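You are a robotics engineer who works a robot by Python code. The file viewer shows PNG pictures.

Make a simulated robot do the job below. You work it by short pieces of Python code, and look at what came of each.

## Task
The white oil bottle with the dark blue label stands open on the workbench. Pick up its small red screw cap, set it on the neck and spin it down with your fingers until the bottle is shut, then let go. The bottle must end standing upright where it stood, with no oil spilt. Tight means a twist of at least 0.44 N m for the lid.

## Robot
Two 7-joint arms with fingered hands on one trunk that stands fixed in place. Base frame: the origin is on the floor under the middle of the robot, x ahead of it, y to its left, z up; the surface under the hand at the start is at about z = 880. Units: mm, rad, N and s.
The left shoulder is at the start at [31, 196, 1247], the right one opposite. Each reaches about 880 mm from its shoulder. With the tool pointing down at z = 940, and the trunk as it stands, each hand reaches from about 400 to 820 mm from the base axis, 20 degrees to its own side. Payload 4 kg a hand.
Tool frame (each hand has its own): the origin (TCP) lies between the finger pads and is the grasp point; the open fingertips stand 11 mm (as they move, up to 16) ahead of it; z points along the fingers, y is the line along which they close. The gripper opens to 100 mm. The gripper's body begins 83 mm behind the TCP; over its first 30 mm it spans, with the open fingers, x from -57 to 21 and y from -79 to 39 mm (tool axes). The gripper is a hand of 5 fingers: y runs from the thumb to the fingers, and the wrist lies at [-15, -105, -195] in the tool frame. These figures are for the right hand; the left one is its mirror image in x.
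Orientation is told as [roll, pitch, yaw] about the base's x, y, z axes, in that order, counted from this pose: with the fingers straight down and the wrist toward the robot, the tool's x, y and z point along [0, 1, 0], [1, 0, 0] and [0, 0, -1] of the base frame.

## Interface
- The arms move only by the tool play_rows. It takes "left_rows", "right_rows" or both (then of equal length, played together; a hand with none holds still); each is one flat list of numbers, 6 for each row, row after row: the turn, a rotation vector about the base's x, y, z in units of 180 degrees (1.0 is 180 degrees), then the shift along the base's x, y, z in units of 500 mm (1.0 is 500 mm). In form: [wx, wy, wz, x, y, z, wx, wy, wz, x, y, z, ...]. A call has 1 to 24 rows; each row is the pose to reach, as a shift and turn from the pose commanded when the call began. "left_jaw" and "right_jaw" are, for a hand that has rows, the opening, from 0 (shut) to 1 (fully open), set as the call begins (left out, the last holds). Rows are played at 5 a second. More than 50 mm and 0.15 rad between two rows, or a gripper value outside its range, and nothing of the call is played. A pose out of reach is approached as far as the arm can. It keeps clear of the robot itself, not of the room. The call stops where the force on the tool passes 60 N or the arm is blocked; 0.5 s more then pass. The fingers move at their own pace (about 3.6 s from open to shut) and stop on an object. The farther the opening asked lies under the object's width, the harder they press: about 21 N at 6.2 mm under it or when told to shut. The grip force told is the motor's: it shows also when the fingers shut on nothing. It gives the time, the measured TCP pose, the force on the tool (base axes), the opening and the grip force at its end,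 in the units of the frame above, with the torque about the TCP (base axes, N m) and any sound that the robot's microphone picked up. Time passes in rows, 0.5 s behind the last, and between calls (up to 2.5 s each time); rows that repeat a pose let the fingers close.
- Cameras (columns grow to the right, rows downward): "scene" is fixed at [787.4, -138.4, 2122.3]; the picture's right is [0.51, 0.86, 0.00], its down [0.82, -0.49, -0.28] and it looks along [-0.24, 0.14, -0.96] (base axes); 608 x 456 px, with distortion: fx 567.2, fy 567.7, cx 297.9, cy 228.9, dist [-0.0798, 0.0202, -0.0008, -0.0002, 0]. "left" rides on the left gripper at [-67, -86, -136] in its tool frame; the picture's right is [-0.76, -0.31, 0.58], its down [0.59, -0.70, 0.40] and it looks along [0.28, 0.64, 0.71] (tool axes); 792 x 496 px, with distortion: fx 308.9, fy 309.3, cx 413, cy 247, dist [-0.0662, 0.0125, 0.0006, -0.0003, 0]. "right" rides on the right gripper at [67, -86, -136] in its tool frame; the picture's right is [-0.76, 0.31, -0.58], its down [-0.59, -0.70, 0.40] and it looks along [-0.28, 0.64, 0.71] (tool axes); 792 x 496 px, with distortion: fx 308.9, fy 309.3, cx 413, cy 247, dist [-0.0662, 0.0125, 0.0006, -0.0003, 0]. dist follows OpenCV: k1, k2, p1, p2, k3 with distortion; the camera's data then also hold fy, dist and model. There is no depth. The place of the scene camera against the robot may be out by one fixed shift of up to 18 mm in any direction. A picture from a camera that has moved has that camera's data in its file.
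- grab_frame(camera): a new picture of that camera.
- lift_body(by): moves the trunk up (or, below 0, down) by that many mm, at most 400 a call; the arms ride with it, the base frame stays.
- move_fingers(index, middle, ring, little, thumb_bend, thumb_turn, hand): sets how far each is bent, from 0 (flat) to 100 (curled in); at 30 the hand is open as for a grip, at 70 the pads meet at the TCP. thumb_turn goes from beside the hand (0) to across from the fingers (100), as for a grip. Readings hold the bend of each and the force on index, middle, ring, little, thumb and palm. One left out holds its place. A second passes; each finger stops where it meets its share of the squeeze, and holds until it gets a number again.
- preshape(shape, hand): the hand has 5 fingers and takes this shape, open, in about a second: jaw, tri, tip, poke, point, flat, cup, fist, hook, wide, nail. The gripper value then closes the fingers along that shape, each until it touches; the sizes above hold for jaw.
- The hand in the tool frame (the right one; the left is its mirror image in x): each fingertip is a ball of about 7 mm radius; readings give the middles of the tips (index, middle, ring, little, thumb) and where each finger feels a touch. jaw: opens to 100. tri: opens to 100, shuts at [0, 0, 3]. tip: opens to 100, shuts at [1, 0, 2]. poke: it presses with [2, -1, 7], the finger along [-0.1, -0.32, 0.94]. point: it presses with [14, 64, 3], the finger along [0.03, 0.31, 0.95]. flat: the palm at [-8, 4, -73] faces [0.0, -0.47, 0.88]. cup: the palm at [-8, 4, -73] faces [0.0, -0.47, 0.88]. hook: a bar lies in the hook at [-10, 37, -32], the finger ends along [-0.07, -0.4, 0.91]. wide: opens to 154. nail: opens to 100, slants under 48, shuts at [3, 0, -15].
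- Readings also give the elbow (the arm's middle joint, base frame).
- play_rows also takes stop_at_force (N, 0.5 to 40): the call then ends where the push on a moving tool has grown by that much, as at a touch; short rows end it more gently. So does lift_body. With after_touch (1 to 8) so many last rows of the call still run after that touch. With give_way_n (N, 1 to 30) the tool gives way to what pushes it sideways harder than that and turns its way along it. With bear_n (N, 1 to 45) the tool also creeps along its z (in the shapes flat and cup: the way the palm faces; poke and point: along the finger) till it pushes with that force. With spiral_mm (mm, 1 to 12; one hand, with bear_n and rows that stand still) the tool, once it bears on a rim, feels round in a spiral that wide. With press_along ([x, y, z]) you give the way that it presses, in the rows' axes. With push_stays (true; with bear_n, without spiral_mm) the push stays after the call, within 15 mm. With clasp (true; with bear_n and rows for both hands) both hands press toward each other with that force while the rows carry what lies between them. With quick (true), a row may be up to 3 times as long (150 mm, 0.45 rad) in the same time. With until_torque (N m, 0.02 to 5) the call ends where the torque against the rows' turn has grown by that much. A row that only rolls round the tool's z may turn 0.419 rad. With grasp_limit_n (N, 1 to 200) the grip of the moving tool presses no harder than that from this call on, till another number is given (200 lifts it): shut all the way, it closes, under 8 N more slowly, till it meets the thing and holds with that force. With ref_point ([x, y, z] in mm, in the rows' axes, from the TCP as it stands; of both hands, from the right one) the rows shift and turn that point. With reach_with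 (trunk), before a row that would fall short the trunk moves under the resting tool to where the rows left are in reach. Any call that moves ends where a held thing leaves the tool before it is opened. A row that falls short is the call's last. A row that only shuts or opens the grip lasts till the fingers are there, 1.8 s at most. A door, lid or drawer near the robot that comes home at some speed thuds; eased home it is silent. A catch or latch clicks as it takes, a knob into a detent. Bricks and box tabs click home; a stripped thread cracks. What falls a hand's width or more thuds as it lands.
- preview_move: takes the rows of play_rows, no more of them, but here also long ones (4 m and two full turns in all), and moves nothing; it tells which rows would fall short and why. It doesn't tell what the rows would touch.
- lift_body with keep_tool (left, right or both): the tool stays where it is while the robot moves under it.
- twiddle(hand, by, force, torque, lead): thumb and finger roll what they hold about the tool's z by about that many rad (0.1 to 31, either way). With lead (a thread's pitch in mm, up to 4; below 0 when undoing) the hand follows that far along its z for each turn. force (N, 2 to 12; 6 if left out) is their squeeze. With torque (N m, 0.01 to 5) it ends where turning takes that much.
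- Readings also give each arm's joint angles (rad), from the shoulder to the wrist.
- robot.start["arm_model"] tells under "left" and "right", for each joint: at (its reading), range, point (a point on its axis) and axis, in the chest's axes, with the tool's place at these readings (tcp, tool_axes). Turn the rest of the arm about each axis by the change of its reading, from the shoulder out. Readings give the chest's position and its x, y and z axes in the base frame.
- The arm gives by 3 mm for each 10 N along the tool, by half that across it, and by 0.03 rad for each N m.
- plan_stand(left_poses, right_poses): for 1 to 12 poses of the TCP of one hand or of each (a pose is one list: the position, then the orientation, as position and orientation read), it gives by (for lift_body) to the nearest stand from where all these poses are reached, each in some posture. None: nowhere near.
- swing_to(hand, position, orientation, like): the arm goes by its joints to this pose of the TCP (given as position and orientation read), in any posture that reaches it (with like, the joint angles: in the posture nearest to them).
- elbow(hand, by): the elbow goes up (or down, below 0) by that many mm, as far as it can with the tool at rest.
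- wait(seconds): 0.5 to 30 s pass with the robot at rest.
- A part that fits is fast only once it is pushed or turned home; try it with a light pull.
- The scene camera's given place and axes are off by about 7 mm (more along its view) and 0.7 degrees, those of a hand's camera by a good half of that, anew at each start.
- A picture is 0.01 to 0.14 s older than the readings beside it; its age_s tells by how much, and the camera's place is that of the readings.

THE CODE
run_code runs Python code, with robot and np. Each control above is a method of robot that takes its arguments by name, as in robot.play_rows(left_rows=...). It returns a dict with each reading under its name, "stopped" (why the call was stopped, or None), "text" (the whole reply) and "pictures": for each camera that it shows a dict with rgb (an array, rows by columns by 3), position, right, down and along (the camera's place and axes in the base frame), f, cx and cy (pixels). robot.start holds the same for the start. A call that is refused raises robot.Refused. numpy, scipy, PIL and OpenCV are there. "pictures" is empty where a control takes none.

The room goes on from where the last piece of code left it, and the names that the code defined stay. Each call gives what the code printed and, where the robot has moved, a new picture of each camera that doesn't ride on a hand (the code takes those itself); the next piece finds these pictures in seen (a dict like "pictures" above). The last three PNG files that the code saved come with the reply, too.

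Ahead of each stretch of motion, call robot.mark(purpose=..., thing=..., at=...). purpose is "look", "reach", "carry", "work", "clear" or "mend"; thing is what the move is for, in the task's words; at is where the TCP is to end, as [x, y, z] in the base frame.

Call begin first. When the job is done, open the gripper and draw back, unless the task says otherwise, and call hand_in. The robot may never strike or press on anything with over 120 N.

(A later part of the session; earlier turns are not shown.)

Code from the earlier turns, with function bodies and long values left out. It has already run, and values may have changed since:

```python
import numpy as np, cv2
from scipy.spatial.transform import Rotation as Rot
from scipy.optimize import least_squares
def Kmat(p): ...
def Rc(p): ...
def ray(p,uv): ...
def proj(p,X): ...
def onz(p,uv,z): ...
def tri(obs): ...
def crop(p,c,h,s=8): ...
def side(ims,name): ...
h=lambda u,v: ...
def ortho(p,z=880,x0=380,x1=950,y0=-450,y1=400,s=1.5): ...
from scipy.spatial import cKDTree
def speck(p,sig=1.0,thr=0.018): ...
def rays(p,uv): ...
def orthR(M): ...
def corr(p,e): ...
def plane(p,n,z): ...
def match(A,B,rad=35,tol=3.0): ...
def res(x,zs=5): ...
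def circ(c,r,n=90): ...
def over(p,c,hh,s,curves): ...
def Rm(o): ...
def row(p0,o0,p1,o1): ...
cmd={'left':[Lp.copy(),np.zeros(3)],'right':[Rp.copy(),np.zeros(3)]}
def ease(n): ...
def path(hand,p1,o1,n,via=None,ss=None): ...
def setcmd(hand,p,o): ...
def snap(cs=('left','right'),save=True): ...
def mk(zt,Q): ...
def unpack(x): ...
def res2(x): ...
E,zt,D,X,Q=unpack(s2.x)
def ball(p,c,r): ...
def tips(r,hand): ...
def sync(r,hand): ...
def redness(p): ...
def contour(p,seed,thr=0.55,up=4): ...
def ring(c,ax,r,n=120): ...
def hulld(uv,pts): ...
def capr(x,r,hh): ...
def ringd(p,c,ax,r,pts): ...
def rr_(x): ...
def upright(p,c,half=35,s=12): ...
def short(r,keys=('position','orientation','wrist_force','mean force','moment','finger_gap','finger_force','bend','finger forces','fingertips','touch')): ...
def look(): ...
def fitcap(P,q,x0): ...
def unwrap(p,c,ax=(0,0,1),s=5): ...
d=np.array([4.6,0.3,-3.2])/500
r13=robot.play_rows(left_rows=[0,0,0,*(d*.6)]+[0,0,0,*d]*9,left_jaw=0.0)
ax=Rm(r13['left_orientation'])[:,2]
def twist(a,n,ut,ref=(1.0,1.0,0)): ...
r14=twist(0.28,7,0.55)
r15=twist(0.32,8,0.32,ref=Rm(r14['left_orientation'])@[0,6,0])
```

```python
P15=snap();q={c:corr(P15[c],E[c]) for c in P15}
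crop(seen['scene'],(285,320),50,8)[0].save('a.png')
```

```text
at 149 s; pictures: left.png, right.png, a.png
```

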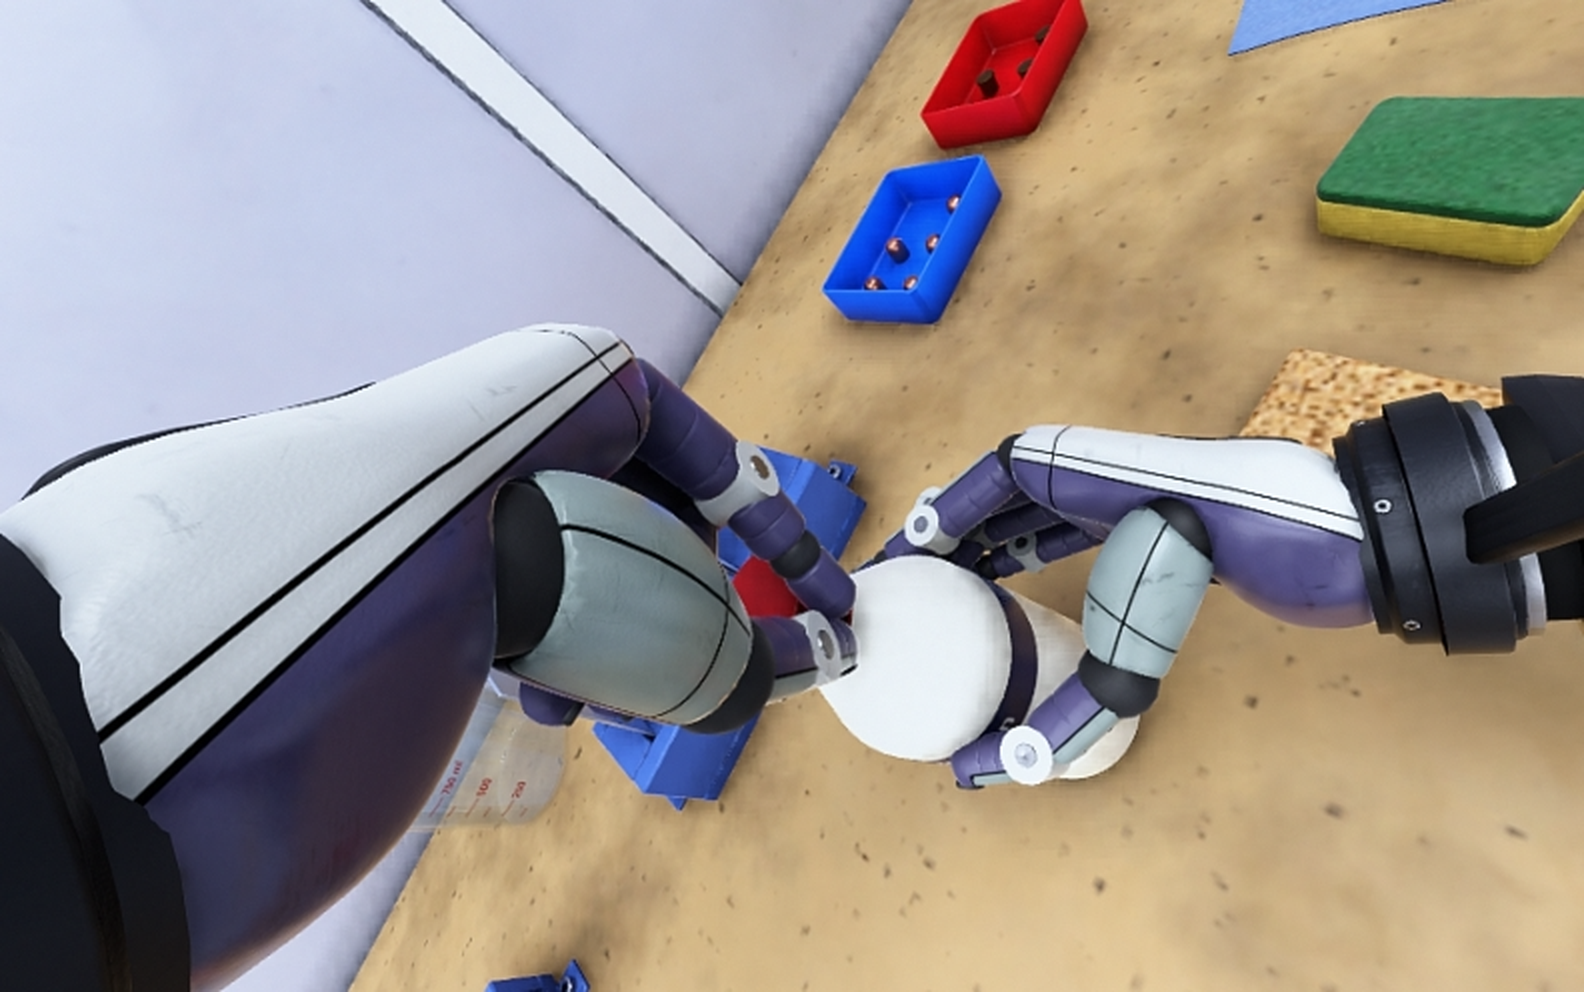

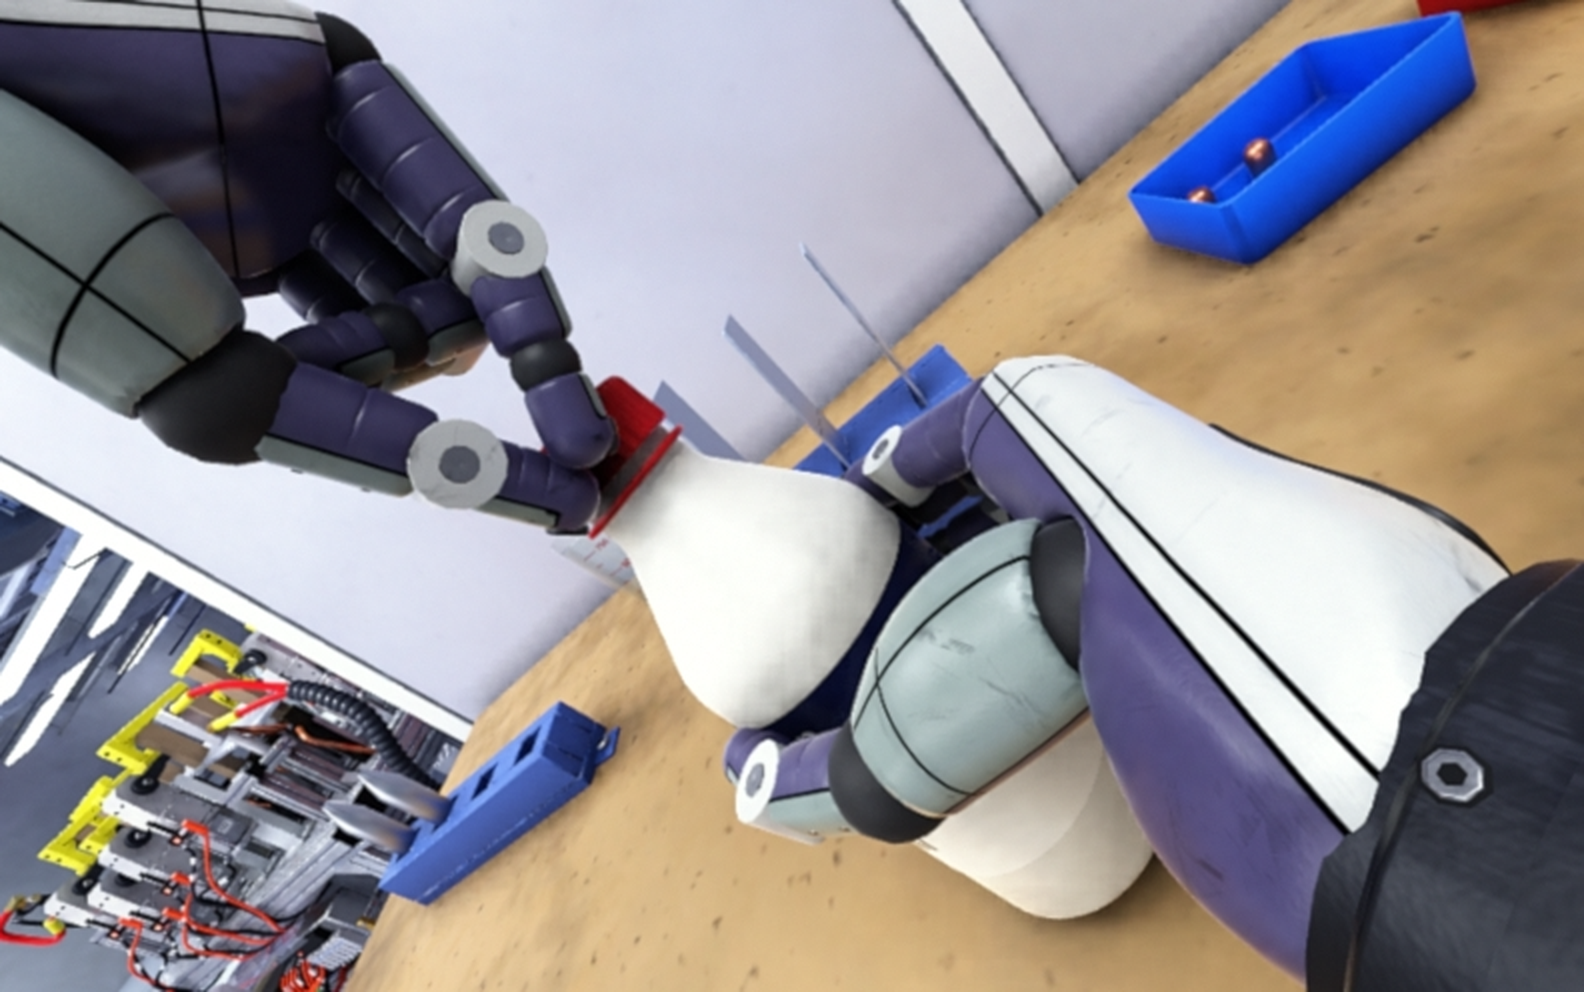

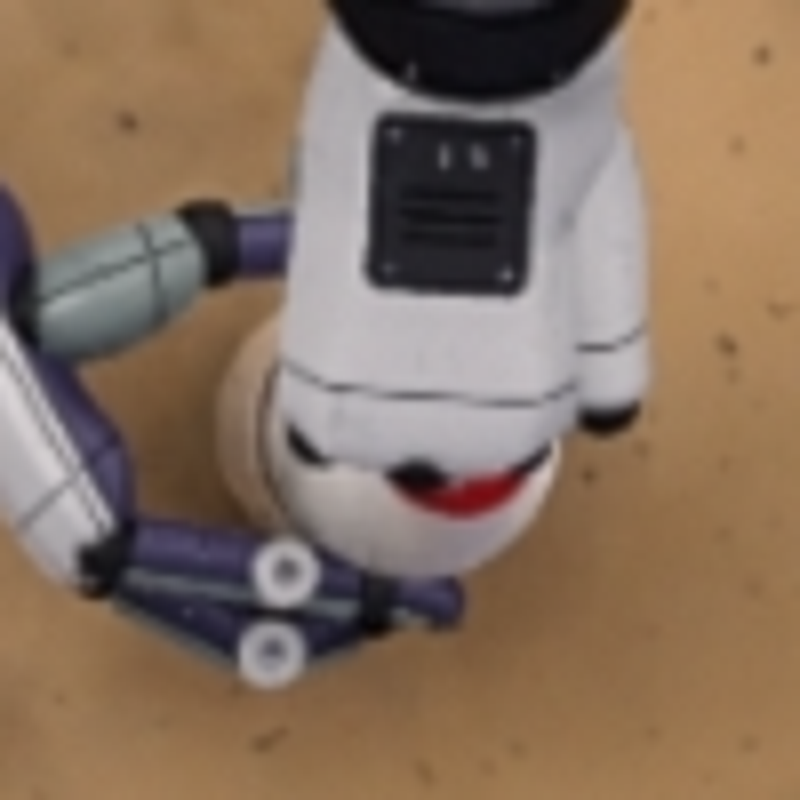

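```python
setcmd('left',r15['left_position'],r15['left_orientation'])
pU=np.array([668,-86,1104.]);oU=[0,0,0.1]
w=(Rot.from_euler('xyz',oU)*Rot.from_euler('xyz',cmd['left'][1]).inv()).as_rotvec();dd=pU-cmd['left'][0]
rows=[]
for k,sh in zip([0,0,0.03,0.12,0.28,0.47,0.66,0.83,0.95,1],[[-5,-2,0],[-11,-4,3],[-14,-5,11],[-13,-5,21],[-9,-4,29],[-5,-3,33],dd*[0,1,1],dd,dd,dd]):
    rows+=list(w*k/np.pi)+list(np.array(sh)/500)
rows=[float(v) for v in rows]
pv=robot.preview_move(left_rows=rows)['text'];print(pv)
robot.mark(purpose='mend',thing='red screw cap',at=list(pU))
r16=robot.play_rows(left_rows=rows)
print(r16['stopped'],r16['left_position'])
if r16['left_position'][2]>1098:
    r16=robot.preshape(shape='tri',hand='left')
setcmd('left',pU,oU)
short(r16);P16=snap();q={c:corr(P16[c],E[c]) for c in P16}
```

```text
every row is in reach
left fingertips at the last pose, as now bent (base frame): [[671.0, -92.0, 1103.0], [655.0, -79.0, 1147.0], [649.0, -65.0, 1152.0], [649.0, -56.0, 1160.0], [661.0, -84.0, 1097.0]]
stopped in row 3 (left hand): the held thing left the tool; the commanded pose is now the measured one [655.5, -88.3, 1076.7]
clock: 150.6
left_position: [655.5, -88.3, 1076.7]
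left_orientation: [-0.008, -0.022, -0.599]
left_wrist_force: [-0.1, 0.5, -0.1]
left_moment: [-0.01, 0.03, -0.02]
left_finger_gap: 0.0
left_finger_force: 21.3
left_bend: [74.0, 98.0, 97.0, 100.0, 70.0, 100.0]
left_finger forces: [0.0, 0.0, 0.1, 0.0, 0.0, 0.0]
left_fingertips: [[-3.4, -1.1, -0.9], [8.8, -13.9, -42.8], [22.6, -17.7, -47.4], [32.2, -17.8, -54.9], [2.9, -6.0, 2.6]]
right_position: [674.1, -82.5, 995.3]
right_orientation: [1.428, 0.026, -0.5]
right_wrist_force: [-0.9, 1.1, 2.3]
right_moment: [0.11, 0.12, 0.01]
right_finger_gap: 62.7
right_finger_force: 21.0
right_bend: [43.0, 45.0, 43.0, 41.0, 46.0, 100.0]
right_finger forces: [12.3, 4.5, 2.8, 0.1, 20.1, 0.0]
right_fingertips: [[6.4, 39.4, 3.8], [-9.8, 38.3, 4.5], [-27.5, 40.4, 1.4], [-42.8, 44.1, -17.0], [-4.8, -37.2, 3.3]]
right_touch: [[8.3, 31.8, -11.8], [-9.5, 35.0, 1.1], [-27.1, 35.7, -0.6], -, [-6.0, -34.2, 2.1]]
left joints allow a turn about the tool's z of: [0.873, -1.571]
stopped in row 3 (left hand): the held thing left the tool; the commanded pose is now the measured one
at 151 s; pictures: scene, left.png, right.png
```

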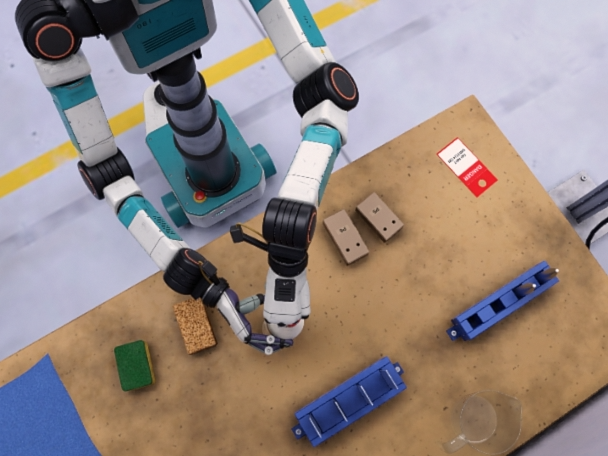

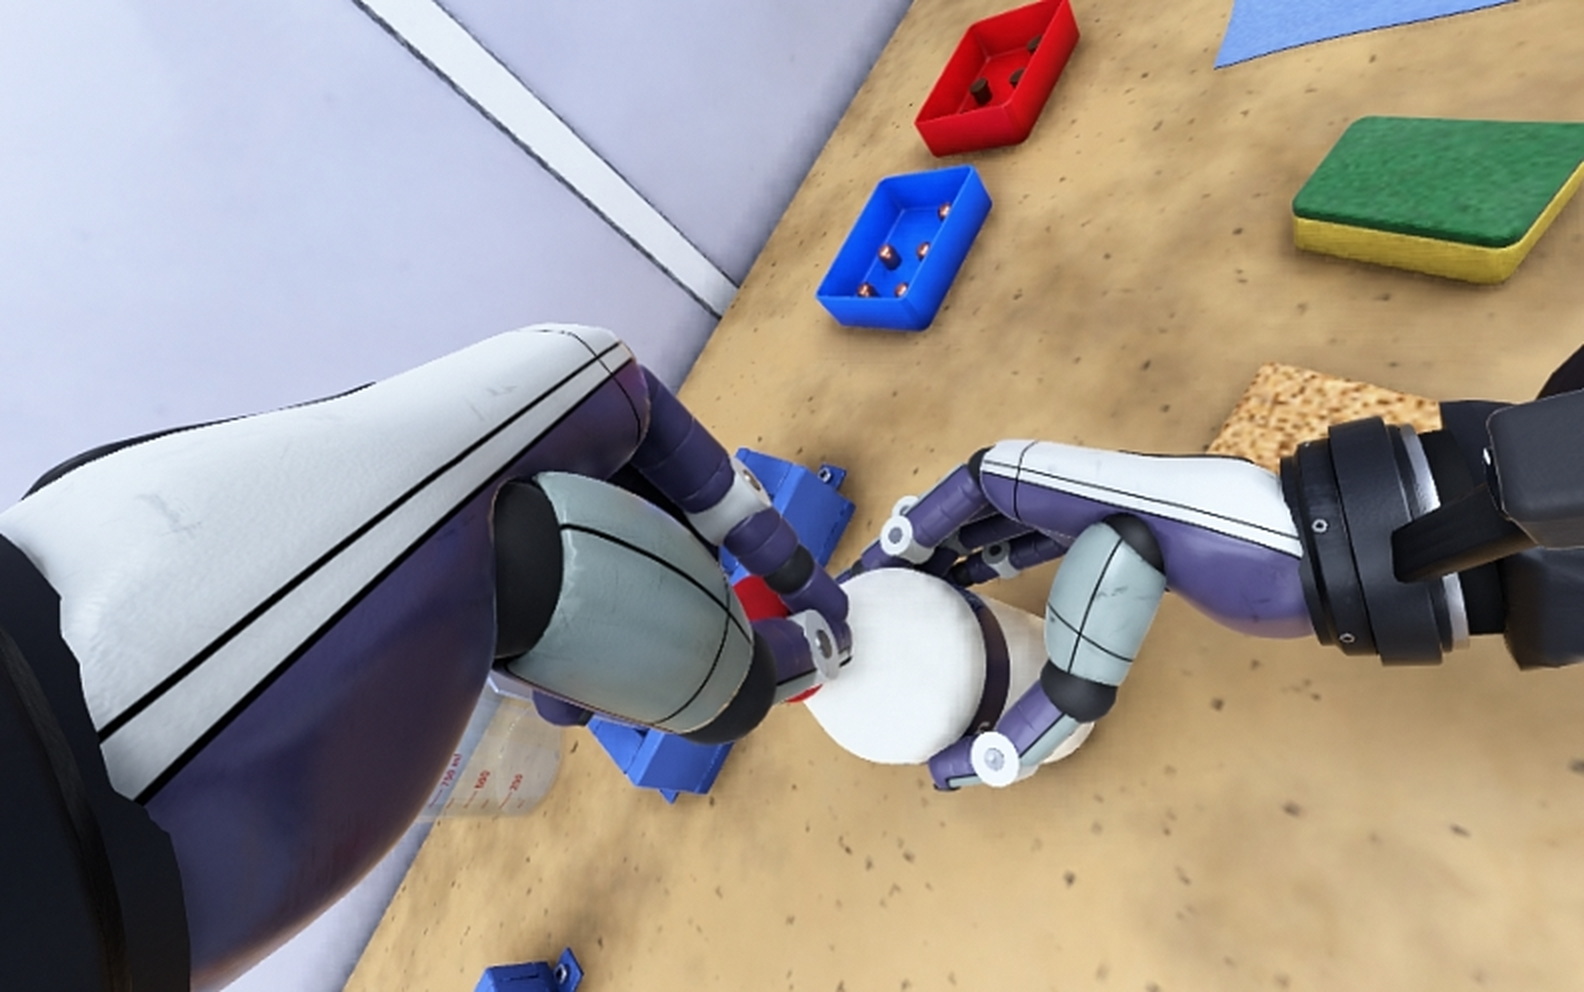

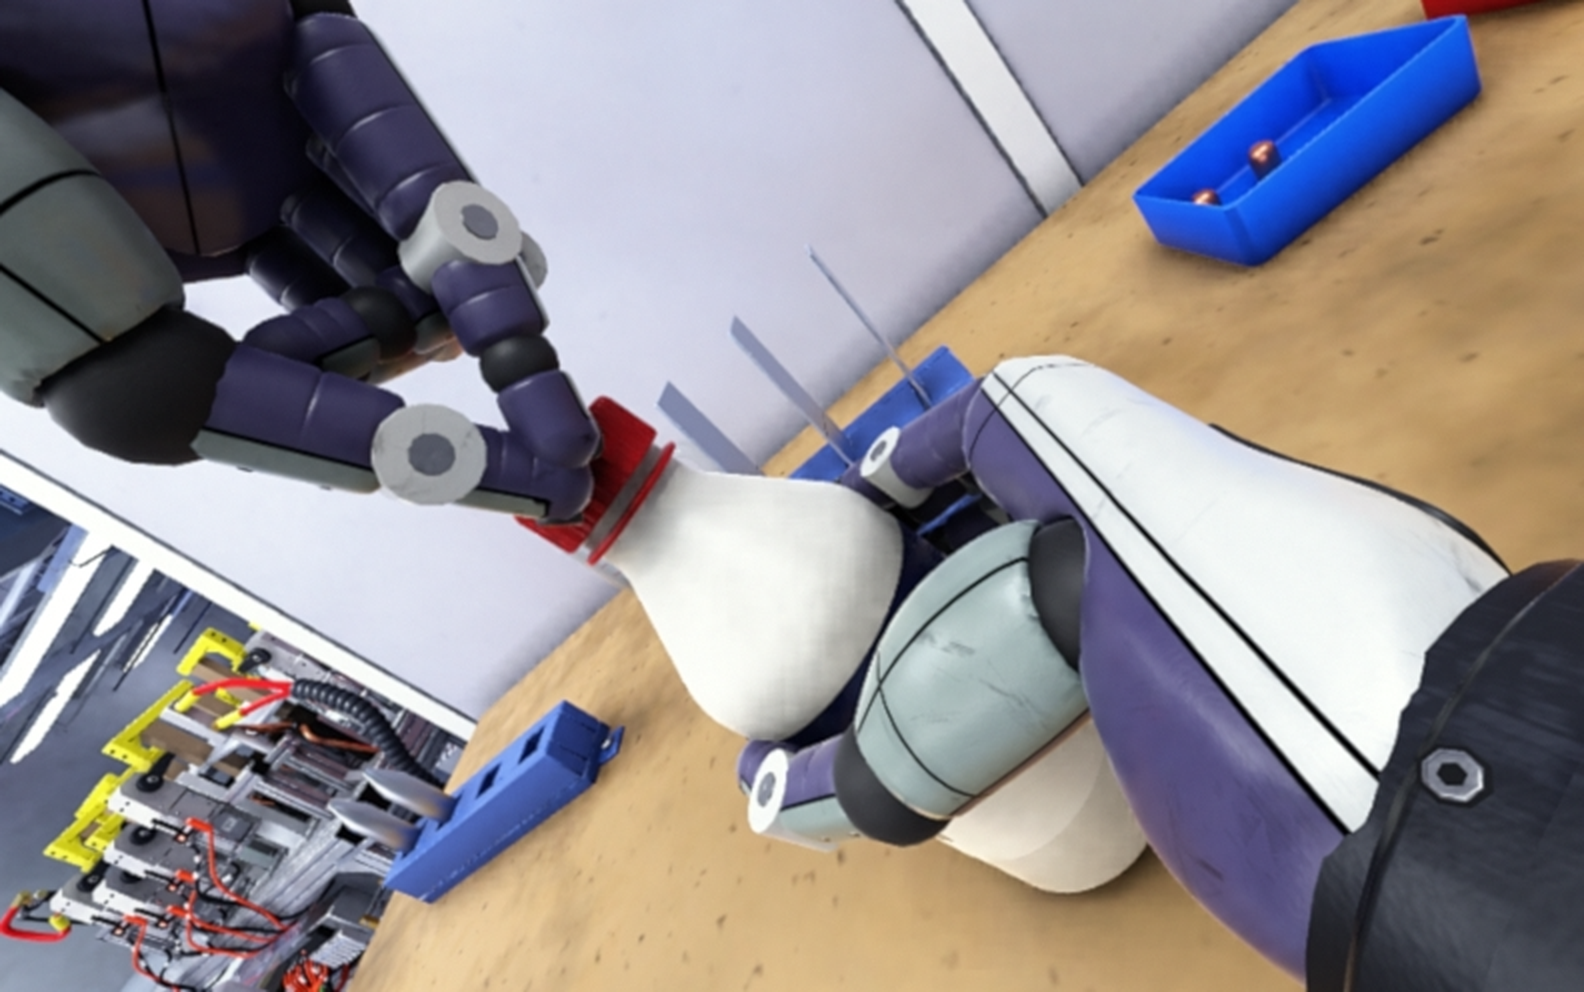

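```python
setcmd('left',r16['left_position'],r16['left_orientation'])
def bax(x):
    a=np.array([x[3],x[4],1.]);return a/np.linalg.norm(a)
def bring(x,hh,r,n=120): return ring(x[:3]+bax(x)*hh,bax(x),r,n)   # x[:3] = centre of base
def bmodel(x): return [bring(x,4,35),bring(x,113.5,35),bring(x,96.5,35),bring(x,170.2,16.5),bring(x,189.5,17.2),bring(x,174.2,17.8)]
def rd(p,C,pts): return cKDTree(proj(p,C)).query(pts)[0]
H=lambda L:np.array([h(*a) for a in L])
def fb(x):
    body=np.vstack([bring(x,1,32),bring(x,4,35),bring(x,127,35)])
    return np.r_[hulld(proj(q['right'],body),H([(1060,891),(1100,886),(1130,866),(1144,848),(950,845),(1000,872)])),
      hulld(proj(q['left'],body),H([(1010,605),(1040,615),(900,568),(890,765),(1070,761),(1093,735)])),
      rd(q['right'],bring(x,113.5,35,900),H([(903,540),(897,595),(875,650),(830,707),(790,738)])),
      rd(q['left'],bring(x,113.5,35,900),H([(985,640),(984,680),(970,725)])),
      rd(q['right'],bring(x,170.2,16.5,900),H([(592,559),(669,449),(641,499),(620,531),(658,471)])),
      (proj(q['right'],x[:3]+bax(x)*170.2)[0]-h(631,503))]
fbx=least_squares(fb,[660,-105,886,0.08,0.18],loss='soft_l1');x=fbx.x;print(x,np.std(fbx.fun),'cap top',x[:3]+bax(x)*189.5,'grip',x[:3]+bax(x)*108)
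over(q['left'],(460,330),110,4,bmodel(x)).save('a.png');over(q['right'],(410,310),170,3,bmodel(x)).save('b.png')
print(Rm(r16['right_orientation']).T@bax(x))
```

```text
[ 663.582 -101.491  885.737    0.049    0.136] 1.1056420077315676 cap top [ 672.849  -75.935 1073.277] grip [668.864 -86.926 992.62 ]
[ 0.999 -0.047 -0.   ]
at 151 s; pictures: a.png, b.png
```

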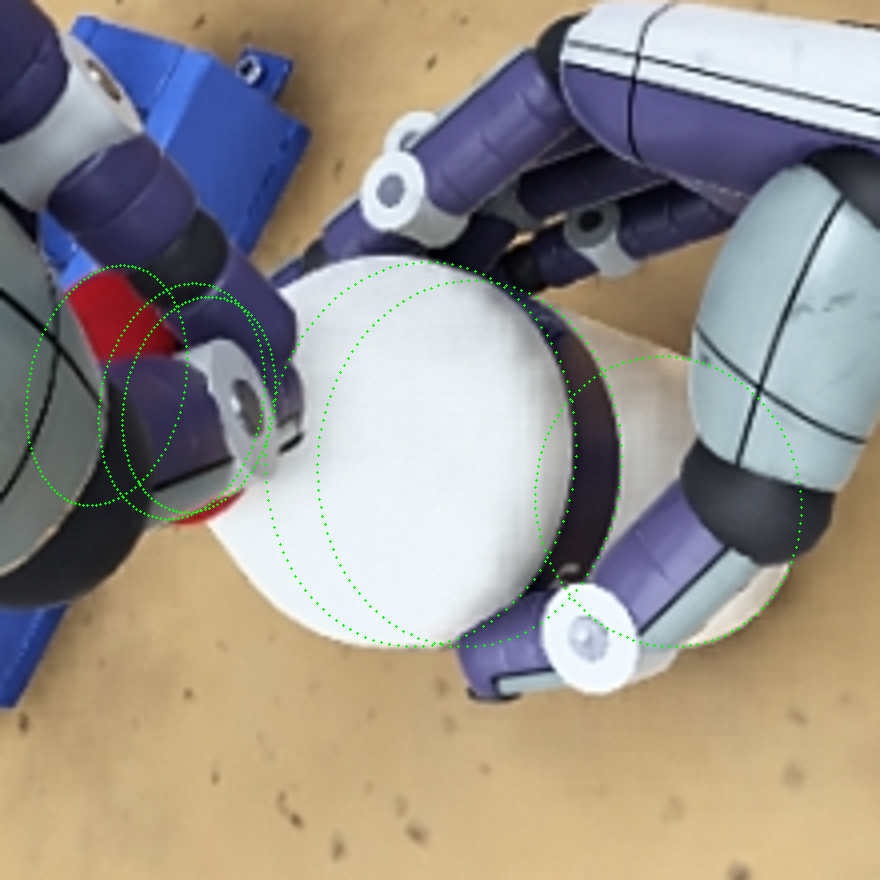

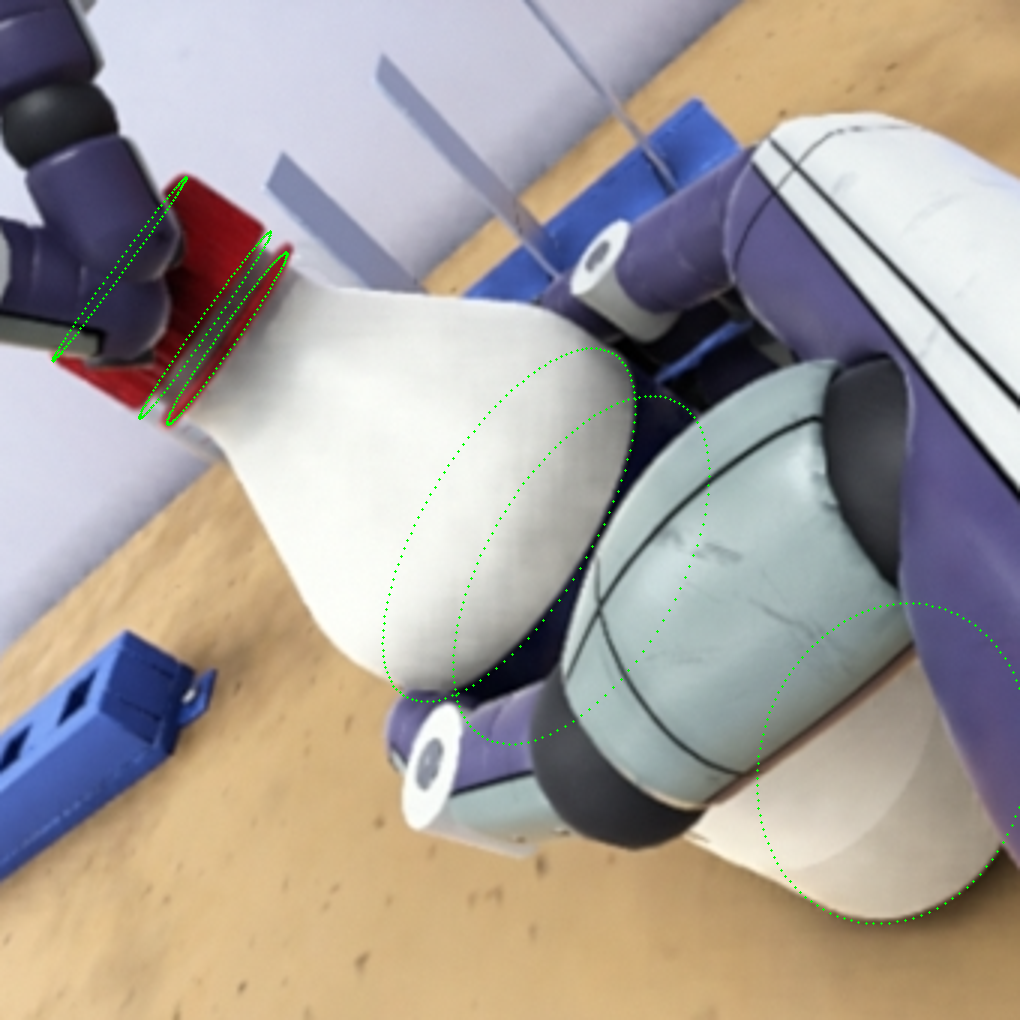

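```python
pU=np.array([670,-86,1100.]);oU=[0,0,0.15]
w=(Rot.from_euler('xyz',oU)*Rot.from_euler('xyz',cmd['left'][1]).inv()).as_rotvec();dd=pU-cmd['left'][0]
kl=[0,0.03,0.12,0.26,0.43,0.6,0.76,0.89,0.97,1];zl=[.35,.75,.95,1,1,1,1,1,1,1]
lr=[]
for k,z_ in zip(kl,zl): lr+=list(w*k/np.pi)+list(dd*[k,k,z_]/500)
a=bax(x);wr=np.cross(a,[0,0,1.]);wr*=np.arcsin(np.linalg.norm(wr))/np.linalg.norm(wr)
g0=x[:3]+a*108;g1=np.array([670.6,-86.0,zt+108-0.3]);t0=np.array(r16['right_position'])
rr=[]
for k,up in zip([0,0,0.08,0.28,0.52,0.76,0.93,1,1,1],[0,1.5,3,3.5,3.5,3.5,3,2,1,0]):
    t=g0+(g1-g0)*k+[0,0,up]+Rot.from_rotvec(wr*k).apply(t0-g0);rr+=list(wr*k/np.pi)+list((t-t0)/500)
lr=[float(v) for v in lr];rr=[float(v) for v in rr]
pv=robot.preview_move(left_rows=lr,right_rows=rr)['text'];print(pv,t)
if 'every row is in reach' in pv:
    robot.mark(purpose='mend',thing='white oil bottle',at=[float(v) for v in t])
    r17=robot.play_rows(left_rows=lr,right_rows=rr)
    print(r17['stopped'],r17['left_position'])
    if r17['left_position'][2]>1095:
        robot.mark(purpose='mend',thing='red screw cap',at=[float(v) for v in pU])
        r17=robot.preshape(shape='tri',hand='left')
    print(r17['text']);P17=snap();q={c:corr(P17[c],E[c]) for c in P17}
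    x0=np.array([670.6,-86,zt,0,0])
    side([over(q['left'],(460,330),110,4,bmodel(x0)),over(q['right'],(410,310),170,3,bmodel(x0))],'a.png')
```

```text
every row is in reach
left fingertips at the last pose, as now bent (base frame): [[669.0, -90.0, 1100.0], [654.0, -80.0, 1142.0], [648.0, -67.0, 1146.0], [648.0, -57.0, 1154.0], [663.0, -84.0, 1096.0]]
right fingertips at the last pose, as now bent (base frame): [[713.0, -98.0, 996.0], [712.0, -97.0, 979.0], [711.0, -100.0, 962.0], [705.0, -116.0, 946.0], [644.0, -61.0, 987.0]] [675.684 -81.993 992.092]
None [669.1, -86.0, 1099.5]
clock: 154.0
left_position: [668.9, -86.1, 1099.6]
left_orientation: [-0.006, -0.005, 0.148]
left_wrist_force: [-0.4, -0.5, 0.8]
left_moment: [-0.02, 0.01, 0.01]
left_finger_gap: 97.2
left_finger_force: 0.0
left_shape: tri
left_bend: [31.0, 36.0, 94.0, 96.0, 30.0, 100.0]
left_finger forces: [0.0, 0.0, 0.1, 0.1, 0.0, 0.0]
left_fingertips: [[-7.8, 54.6, 0.1], [9.9, 50.3, 4.9], [22.6, -17.4, -41.9], [32.9, -15.9, -50.1], [2.8, -56.2, 4.2]]
left_joint angles: [1.44, -0.052, -1.089, 1.04, 0.583, -1.576, 1.037]
left_elbow: [373.1, 155.0, 1207.1]
right_position: [675.7, -81.6, 991.5]
right_orientation: [1.568, 0.034, -0.497]
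right_wrist_force: [-0.8, -1.3, 3.1]
right_moment: [-0.12, -0.18, -0.04]
right_finger_gap: 62.2
right_finger_force: 20.8
right_shape: jaw
right_bend: [43.0, 45.0, 45.0, 41.0, 46.0, 99.0]
right_finger forces: [14.3, 3.3, 1.8, 0.1, 18.6, 0.0]
right_fingertips: [[5.4, 39.2, 4.0], [-11.7, 38.7, 4.1], [-27.1, 39.0, 1.7], [-42.8, 44.1, -17.0], [0.4, -38.3, 3.3]]
right_touch: [[7.1, 31.8, -11.8], [-11.0, 33.7, 1.3], [-27.0, 33.4, -2.5], -, [0.0, -33.9, 2.6]]
right_joint angles: [0.422, 0.278, -0.321, 1.466, 1.0, -0.251, 0.983]
right_elbow: [182.0, -279.9, 949.3]
trunk travel left (down, up): [-446.0, 301.0]
chest position: [11.9, -0.8, 1249.1]
chest axes: [[0.9993, -0.0001, -0.0378], [0.0001, 1.0, 0.0002], [0.0378, -0.0002, 0.9993]]
at 154 s; pictures: scene, left.png, right.png, a.png
```

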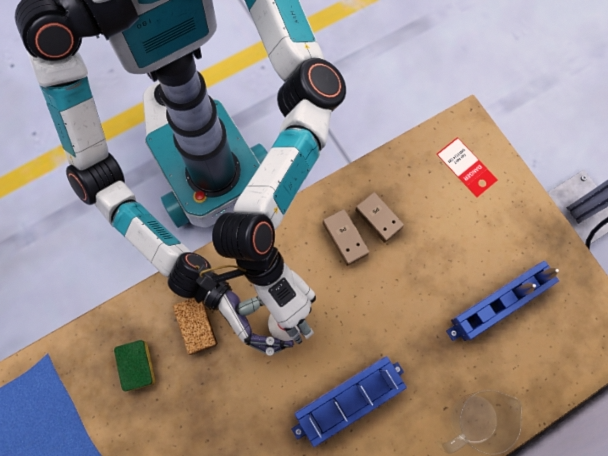

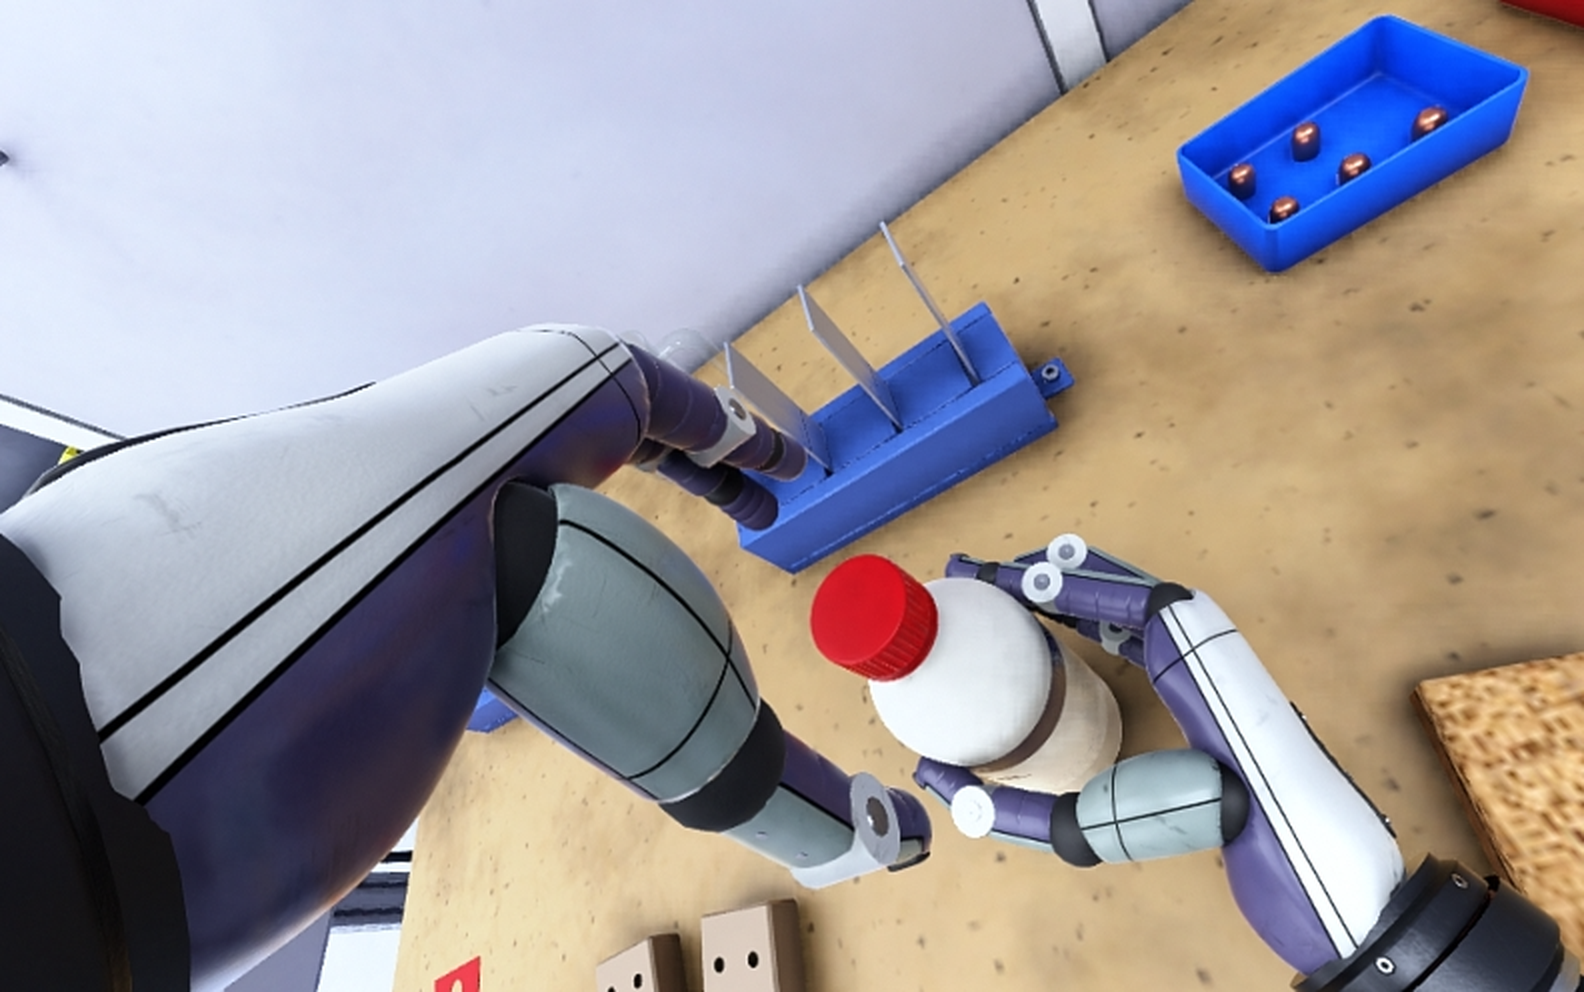

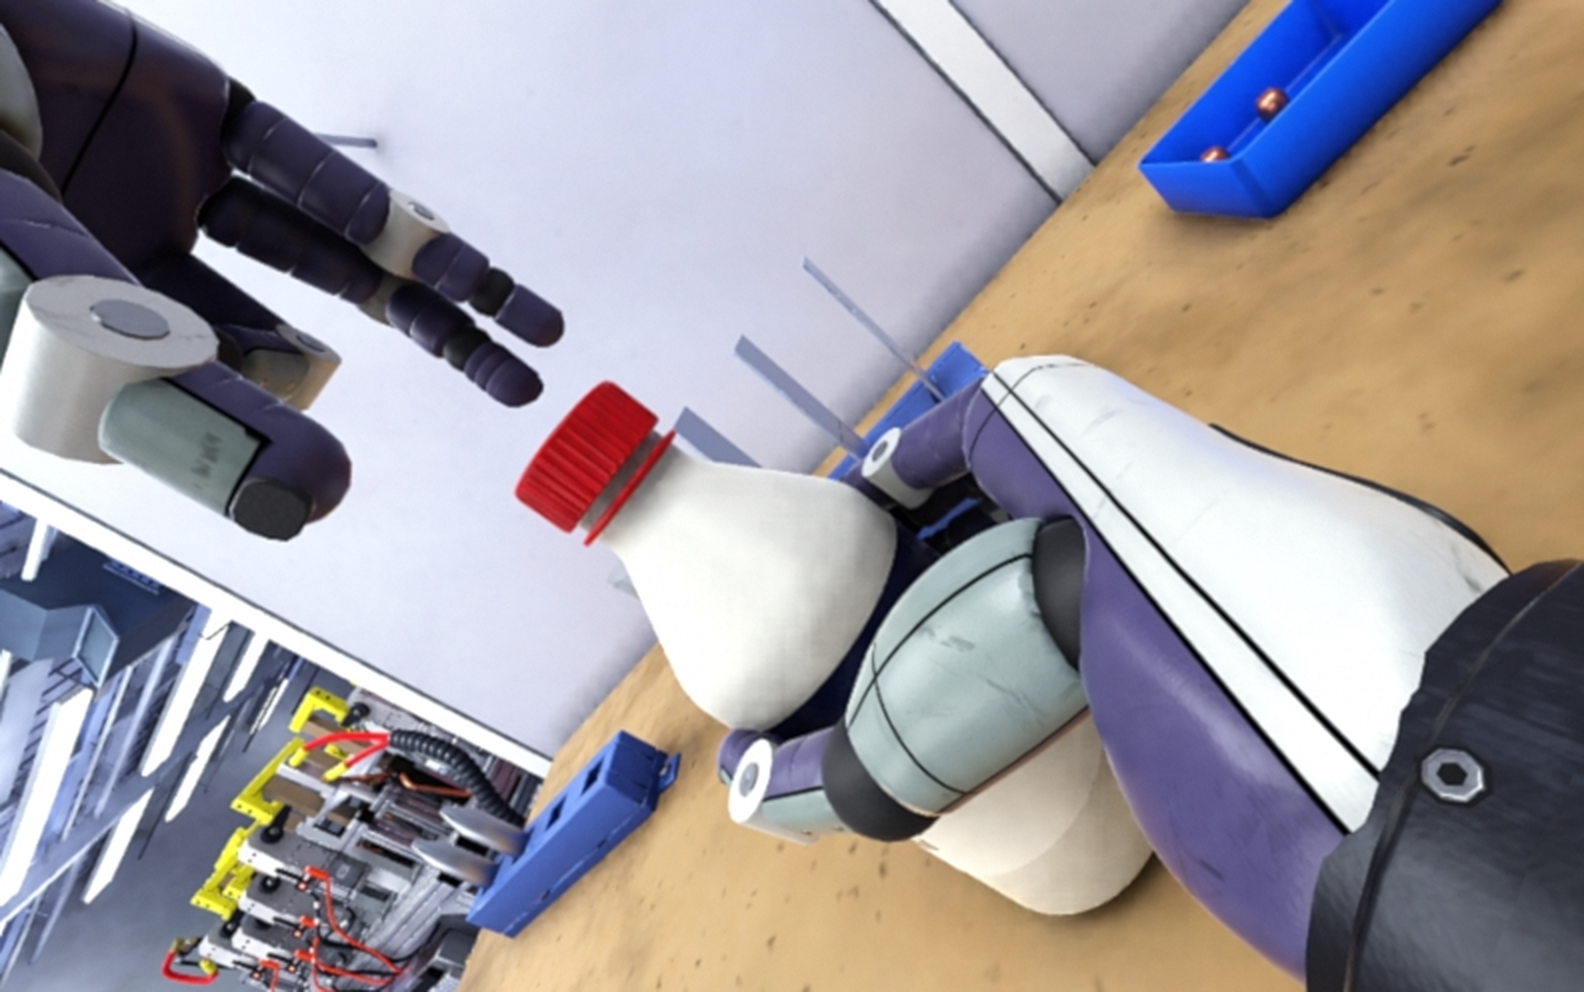

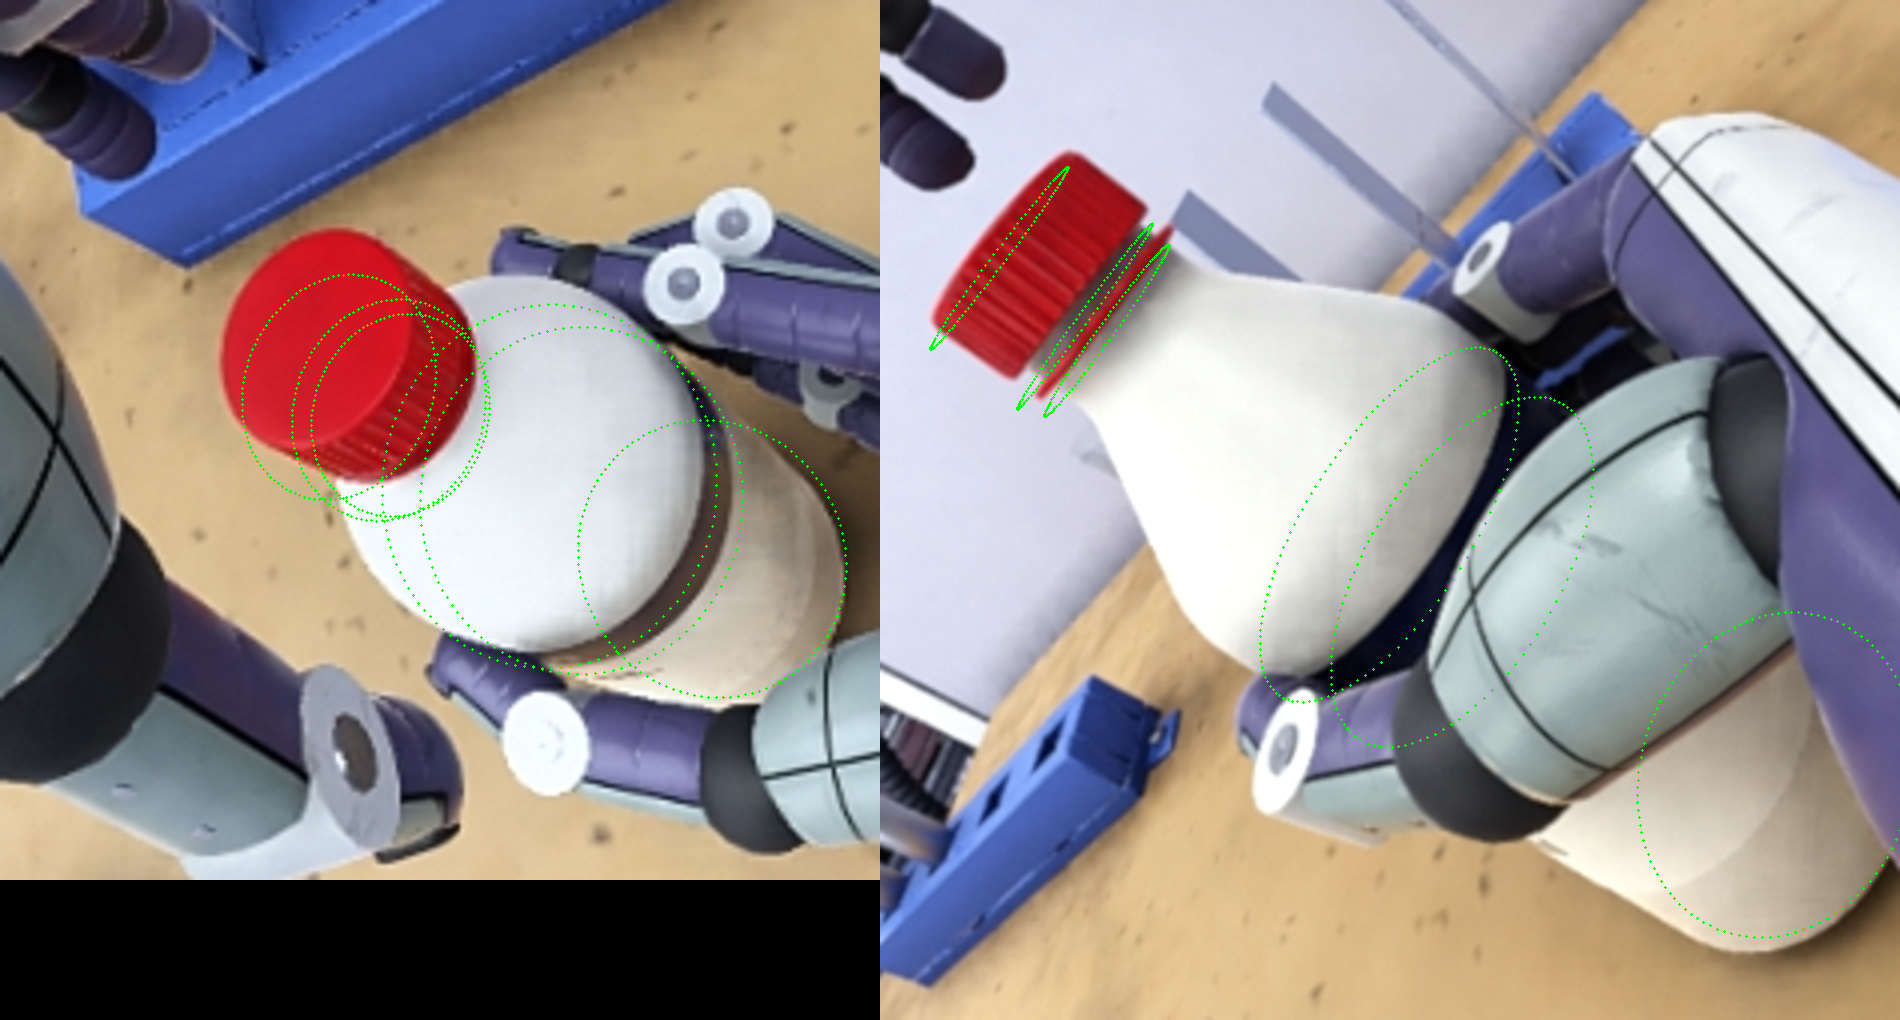

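```python
cl=contour(P17['left'],(430,305));crr=contour(P17['right'],(293,228),0.5)
def fb(x):
    body=np.vstack([bring(x,1,32),bring(x,4,35),bring(x,127,35)])
    cp=np.vstack([bring(x,x[5],17.1),bring(x,x[5]-.7,17.8),bring(x,x[5]-15.3,17.8)])
    return np.r_[hulld(proj(q['right'],body),H([(1058,914),(1100,904),(1135,877),(930,853),(1000,897)])),
      hulld(proj(q['left'],body),H([(960,577),(1121,725),(1105,683),(1070,648),(940,764)])),
      rd(q['right'],bring(x,113.5,35,900),H([(896,540),(880,606),(830,679),(780,724)])),
      rd(q['left'],bring(x,113.5,35,900),H([(1051,670),(1040,715),(1005,755)])),
      hulld(proj(q['left'],np.vstack([cp,bring(x,170.2,17.8)])),cl)*.5,hulld(proj(q['right'],cp),crr)*.5]
fbx=least_squares(fb,[669,-87,882,0.05,0.0,189.5],loss='soft_l1');x=fbx.x;print(x,np.std(fbx.fun),'cap top',x[:3]+bax(x)*x[5],'grip',x[:3]+bax(x)*108)
side([over(q['left'],(460,330),110,4,bmodel(x)),over(q['right'],(410,310),170,3,bmodel(x))],'a.png')
print(Rm(r17['right_orientation']).T@bax(x))
```

```text
[667.216 -83.418 881.471   0.062  -0.007 191.291] 0.33053926181563814 cap top [ 679.095  -84.79  1072.388] grip [673.923 -84.193 989.26 ]
[1.    0.024 0.021]
at 154 s; pictures: a.png
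```

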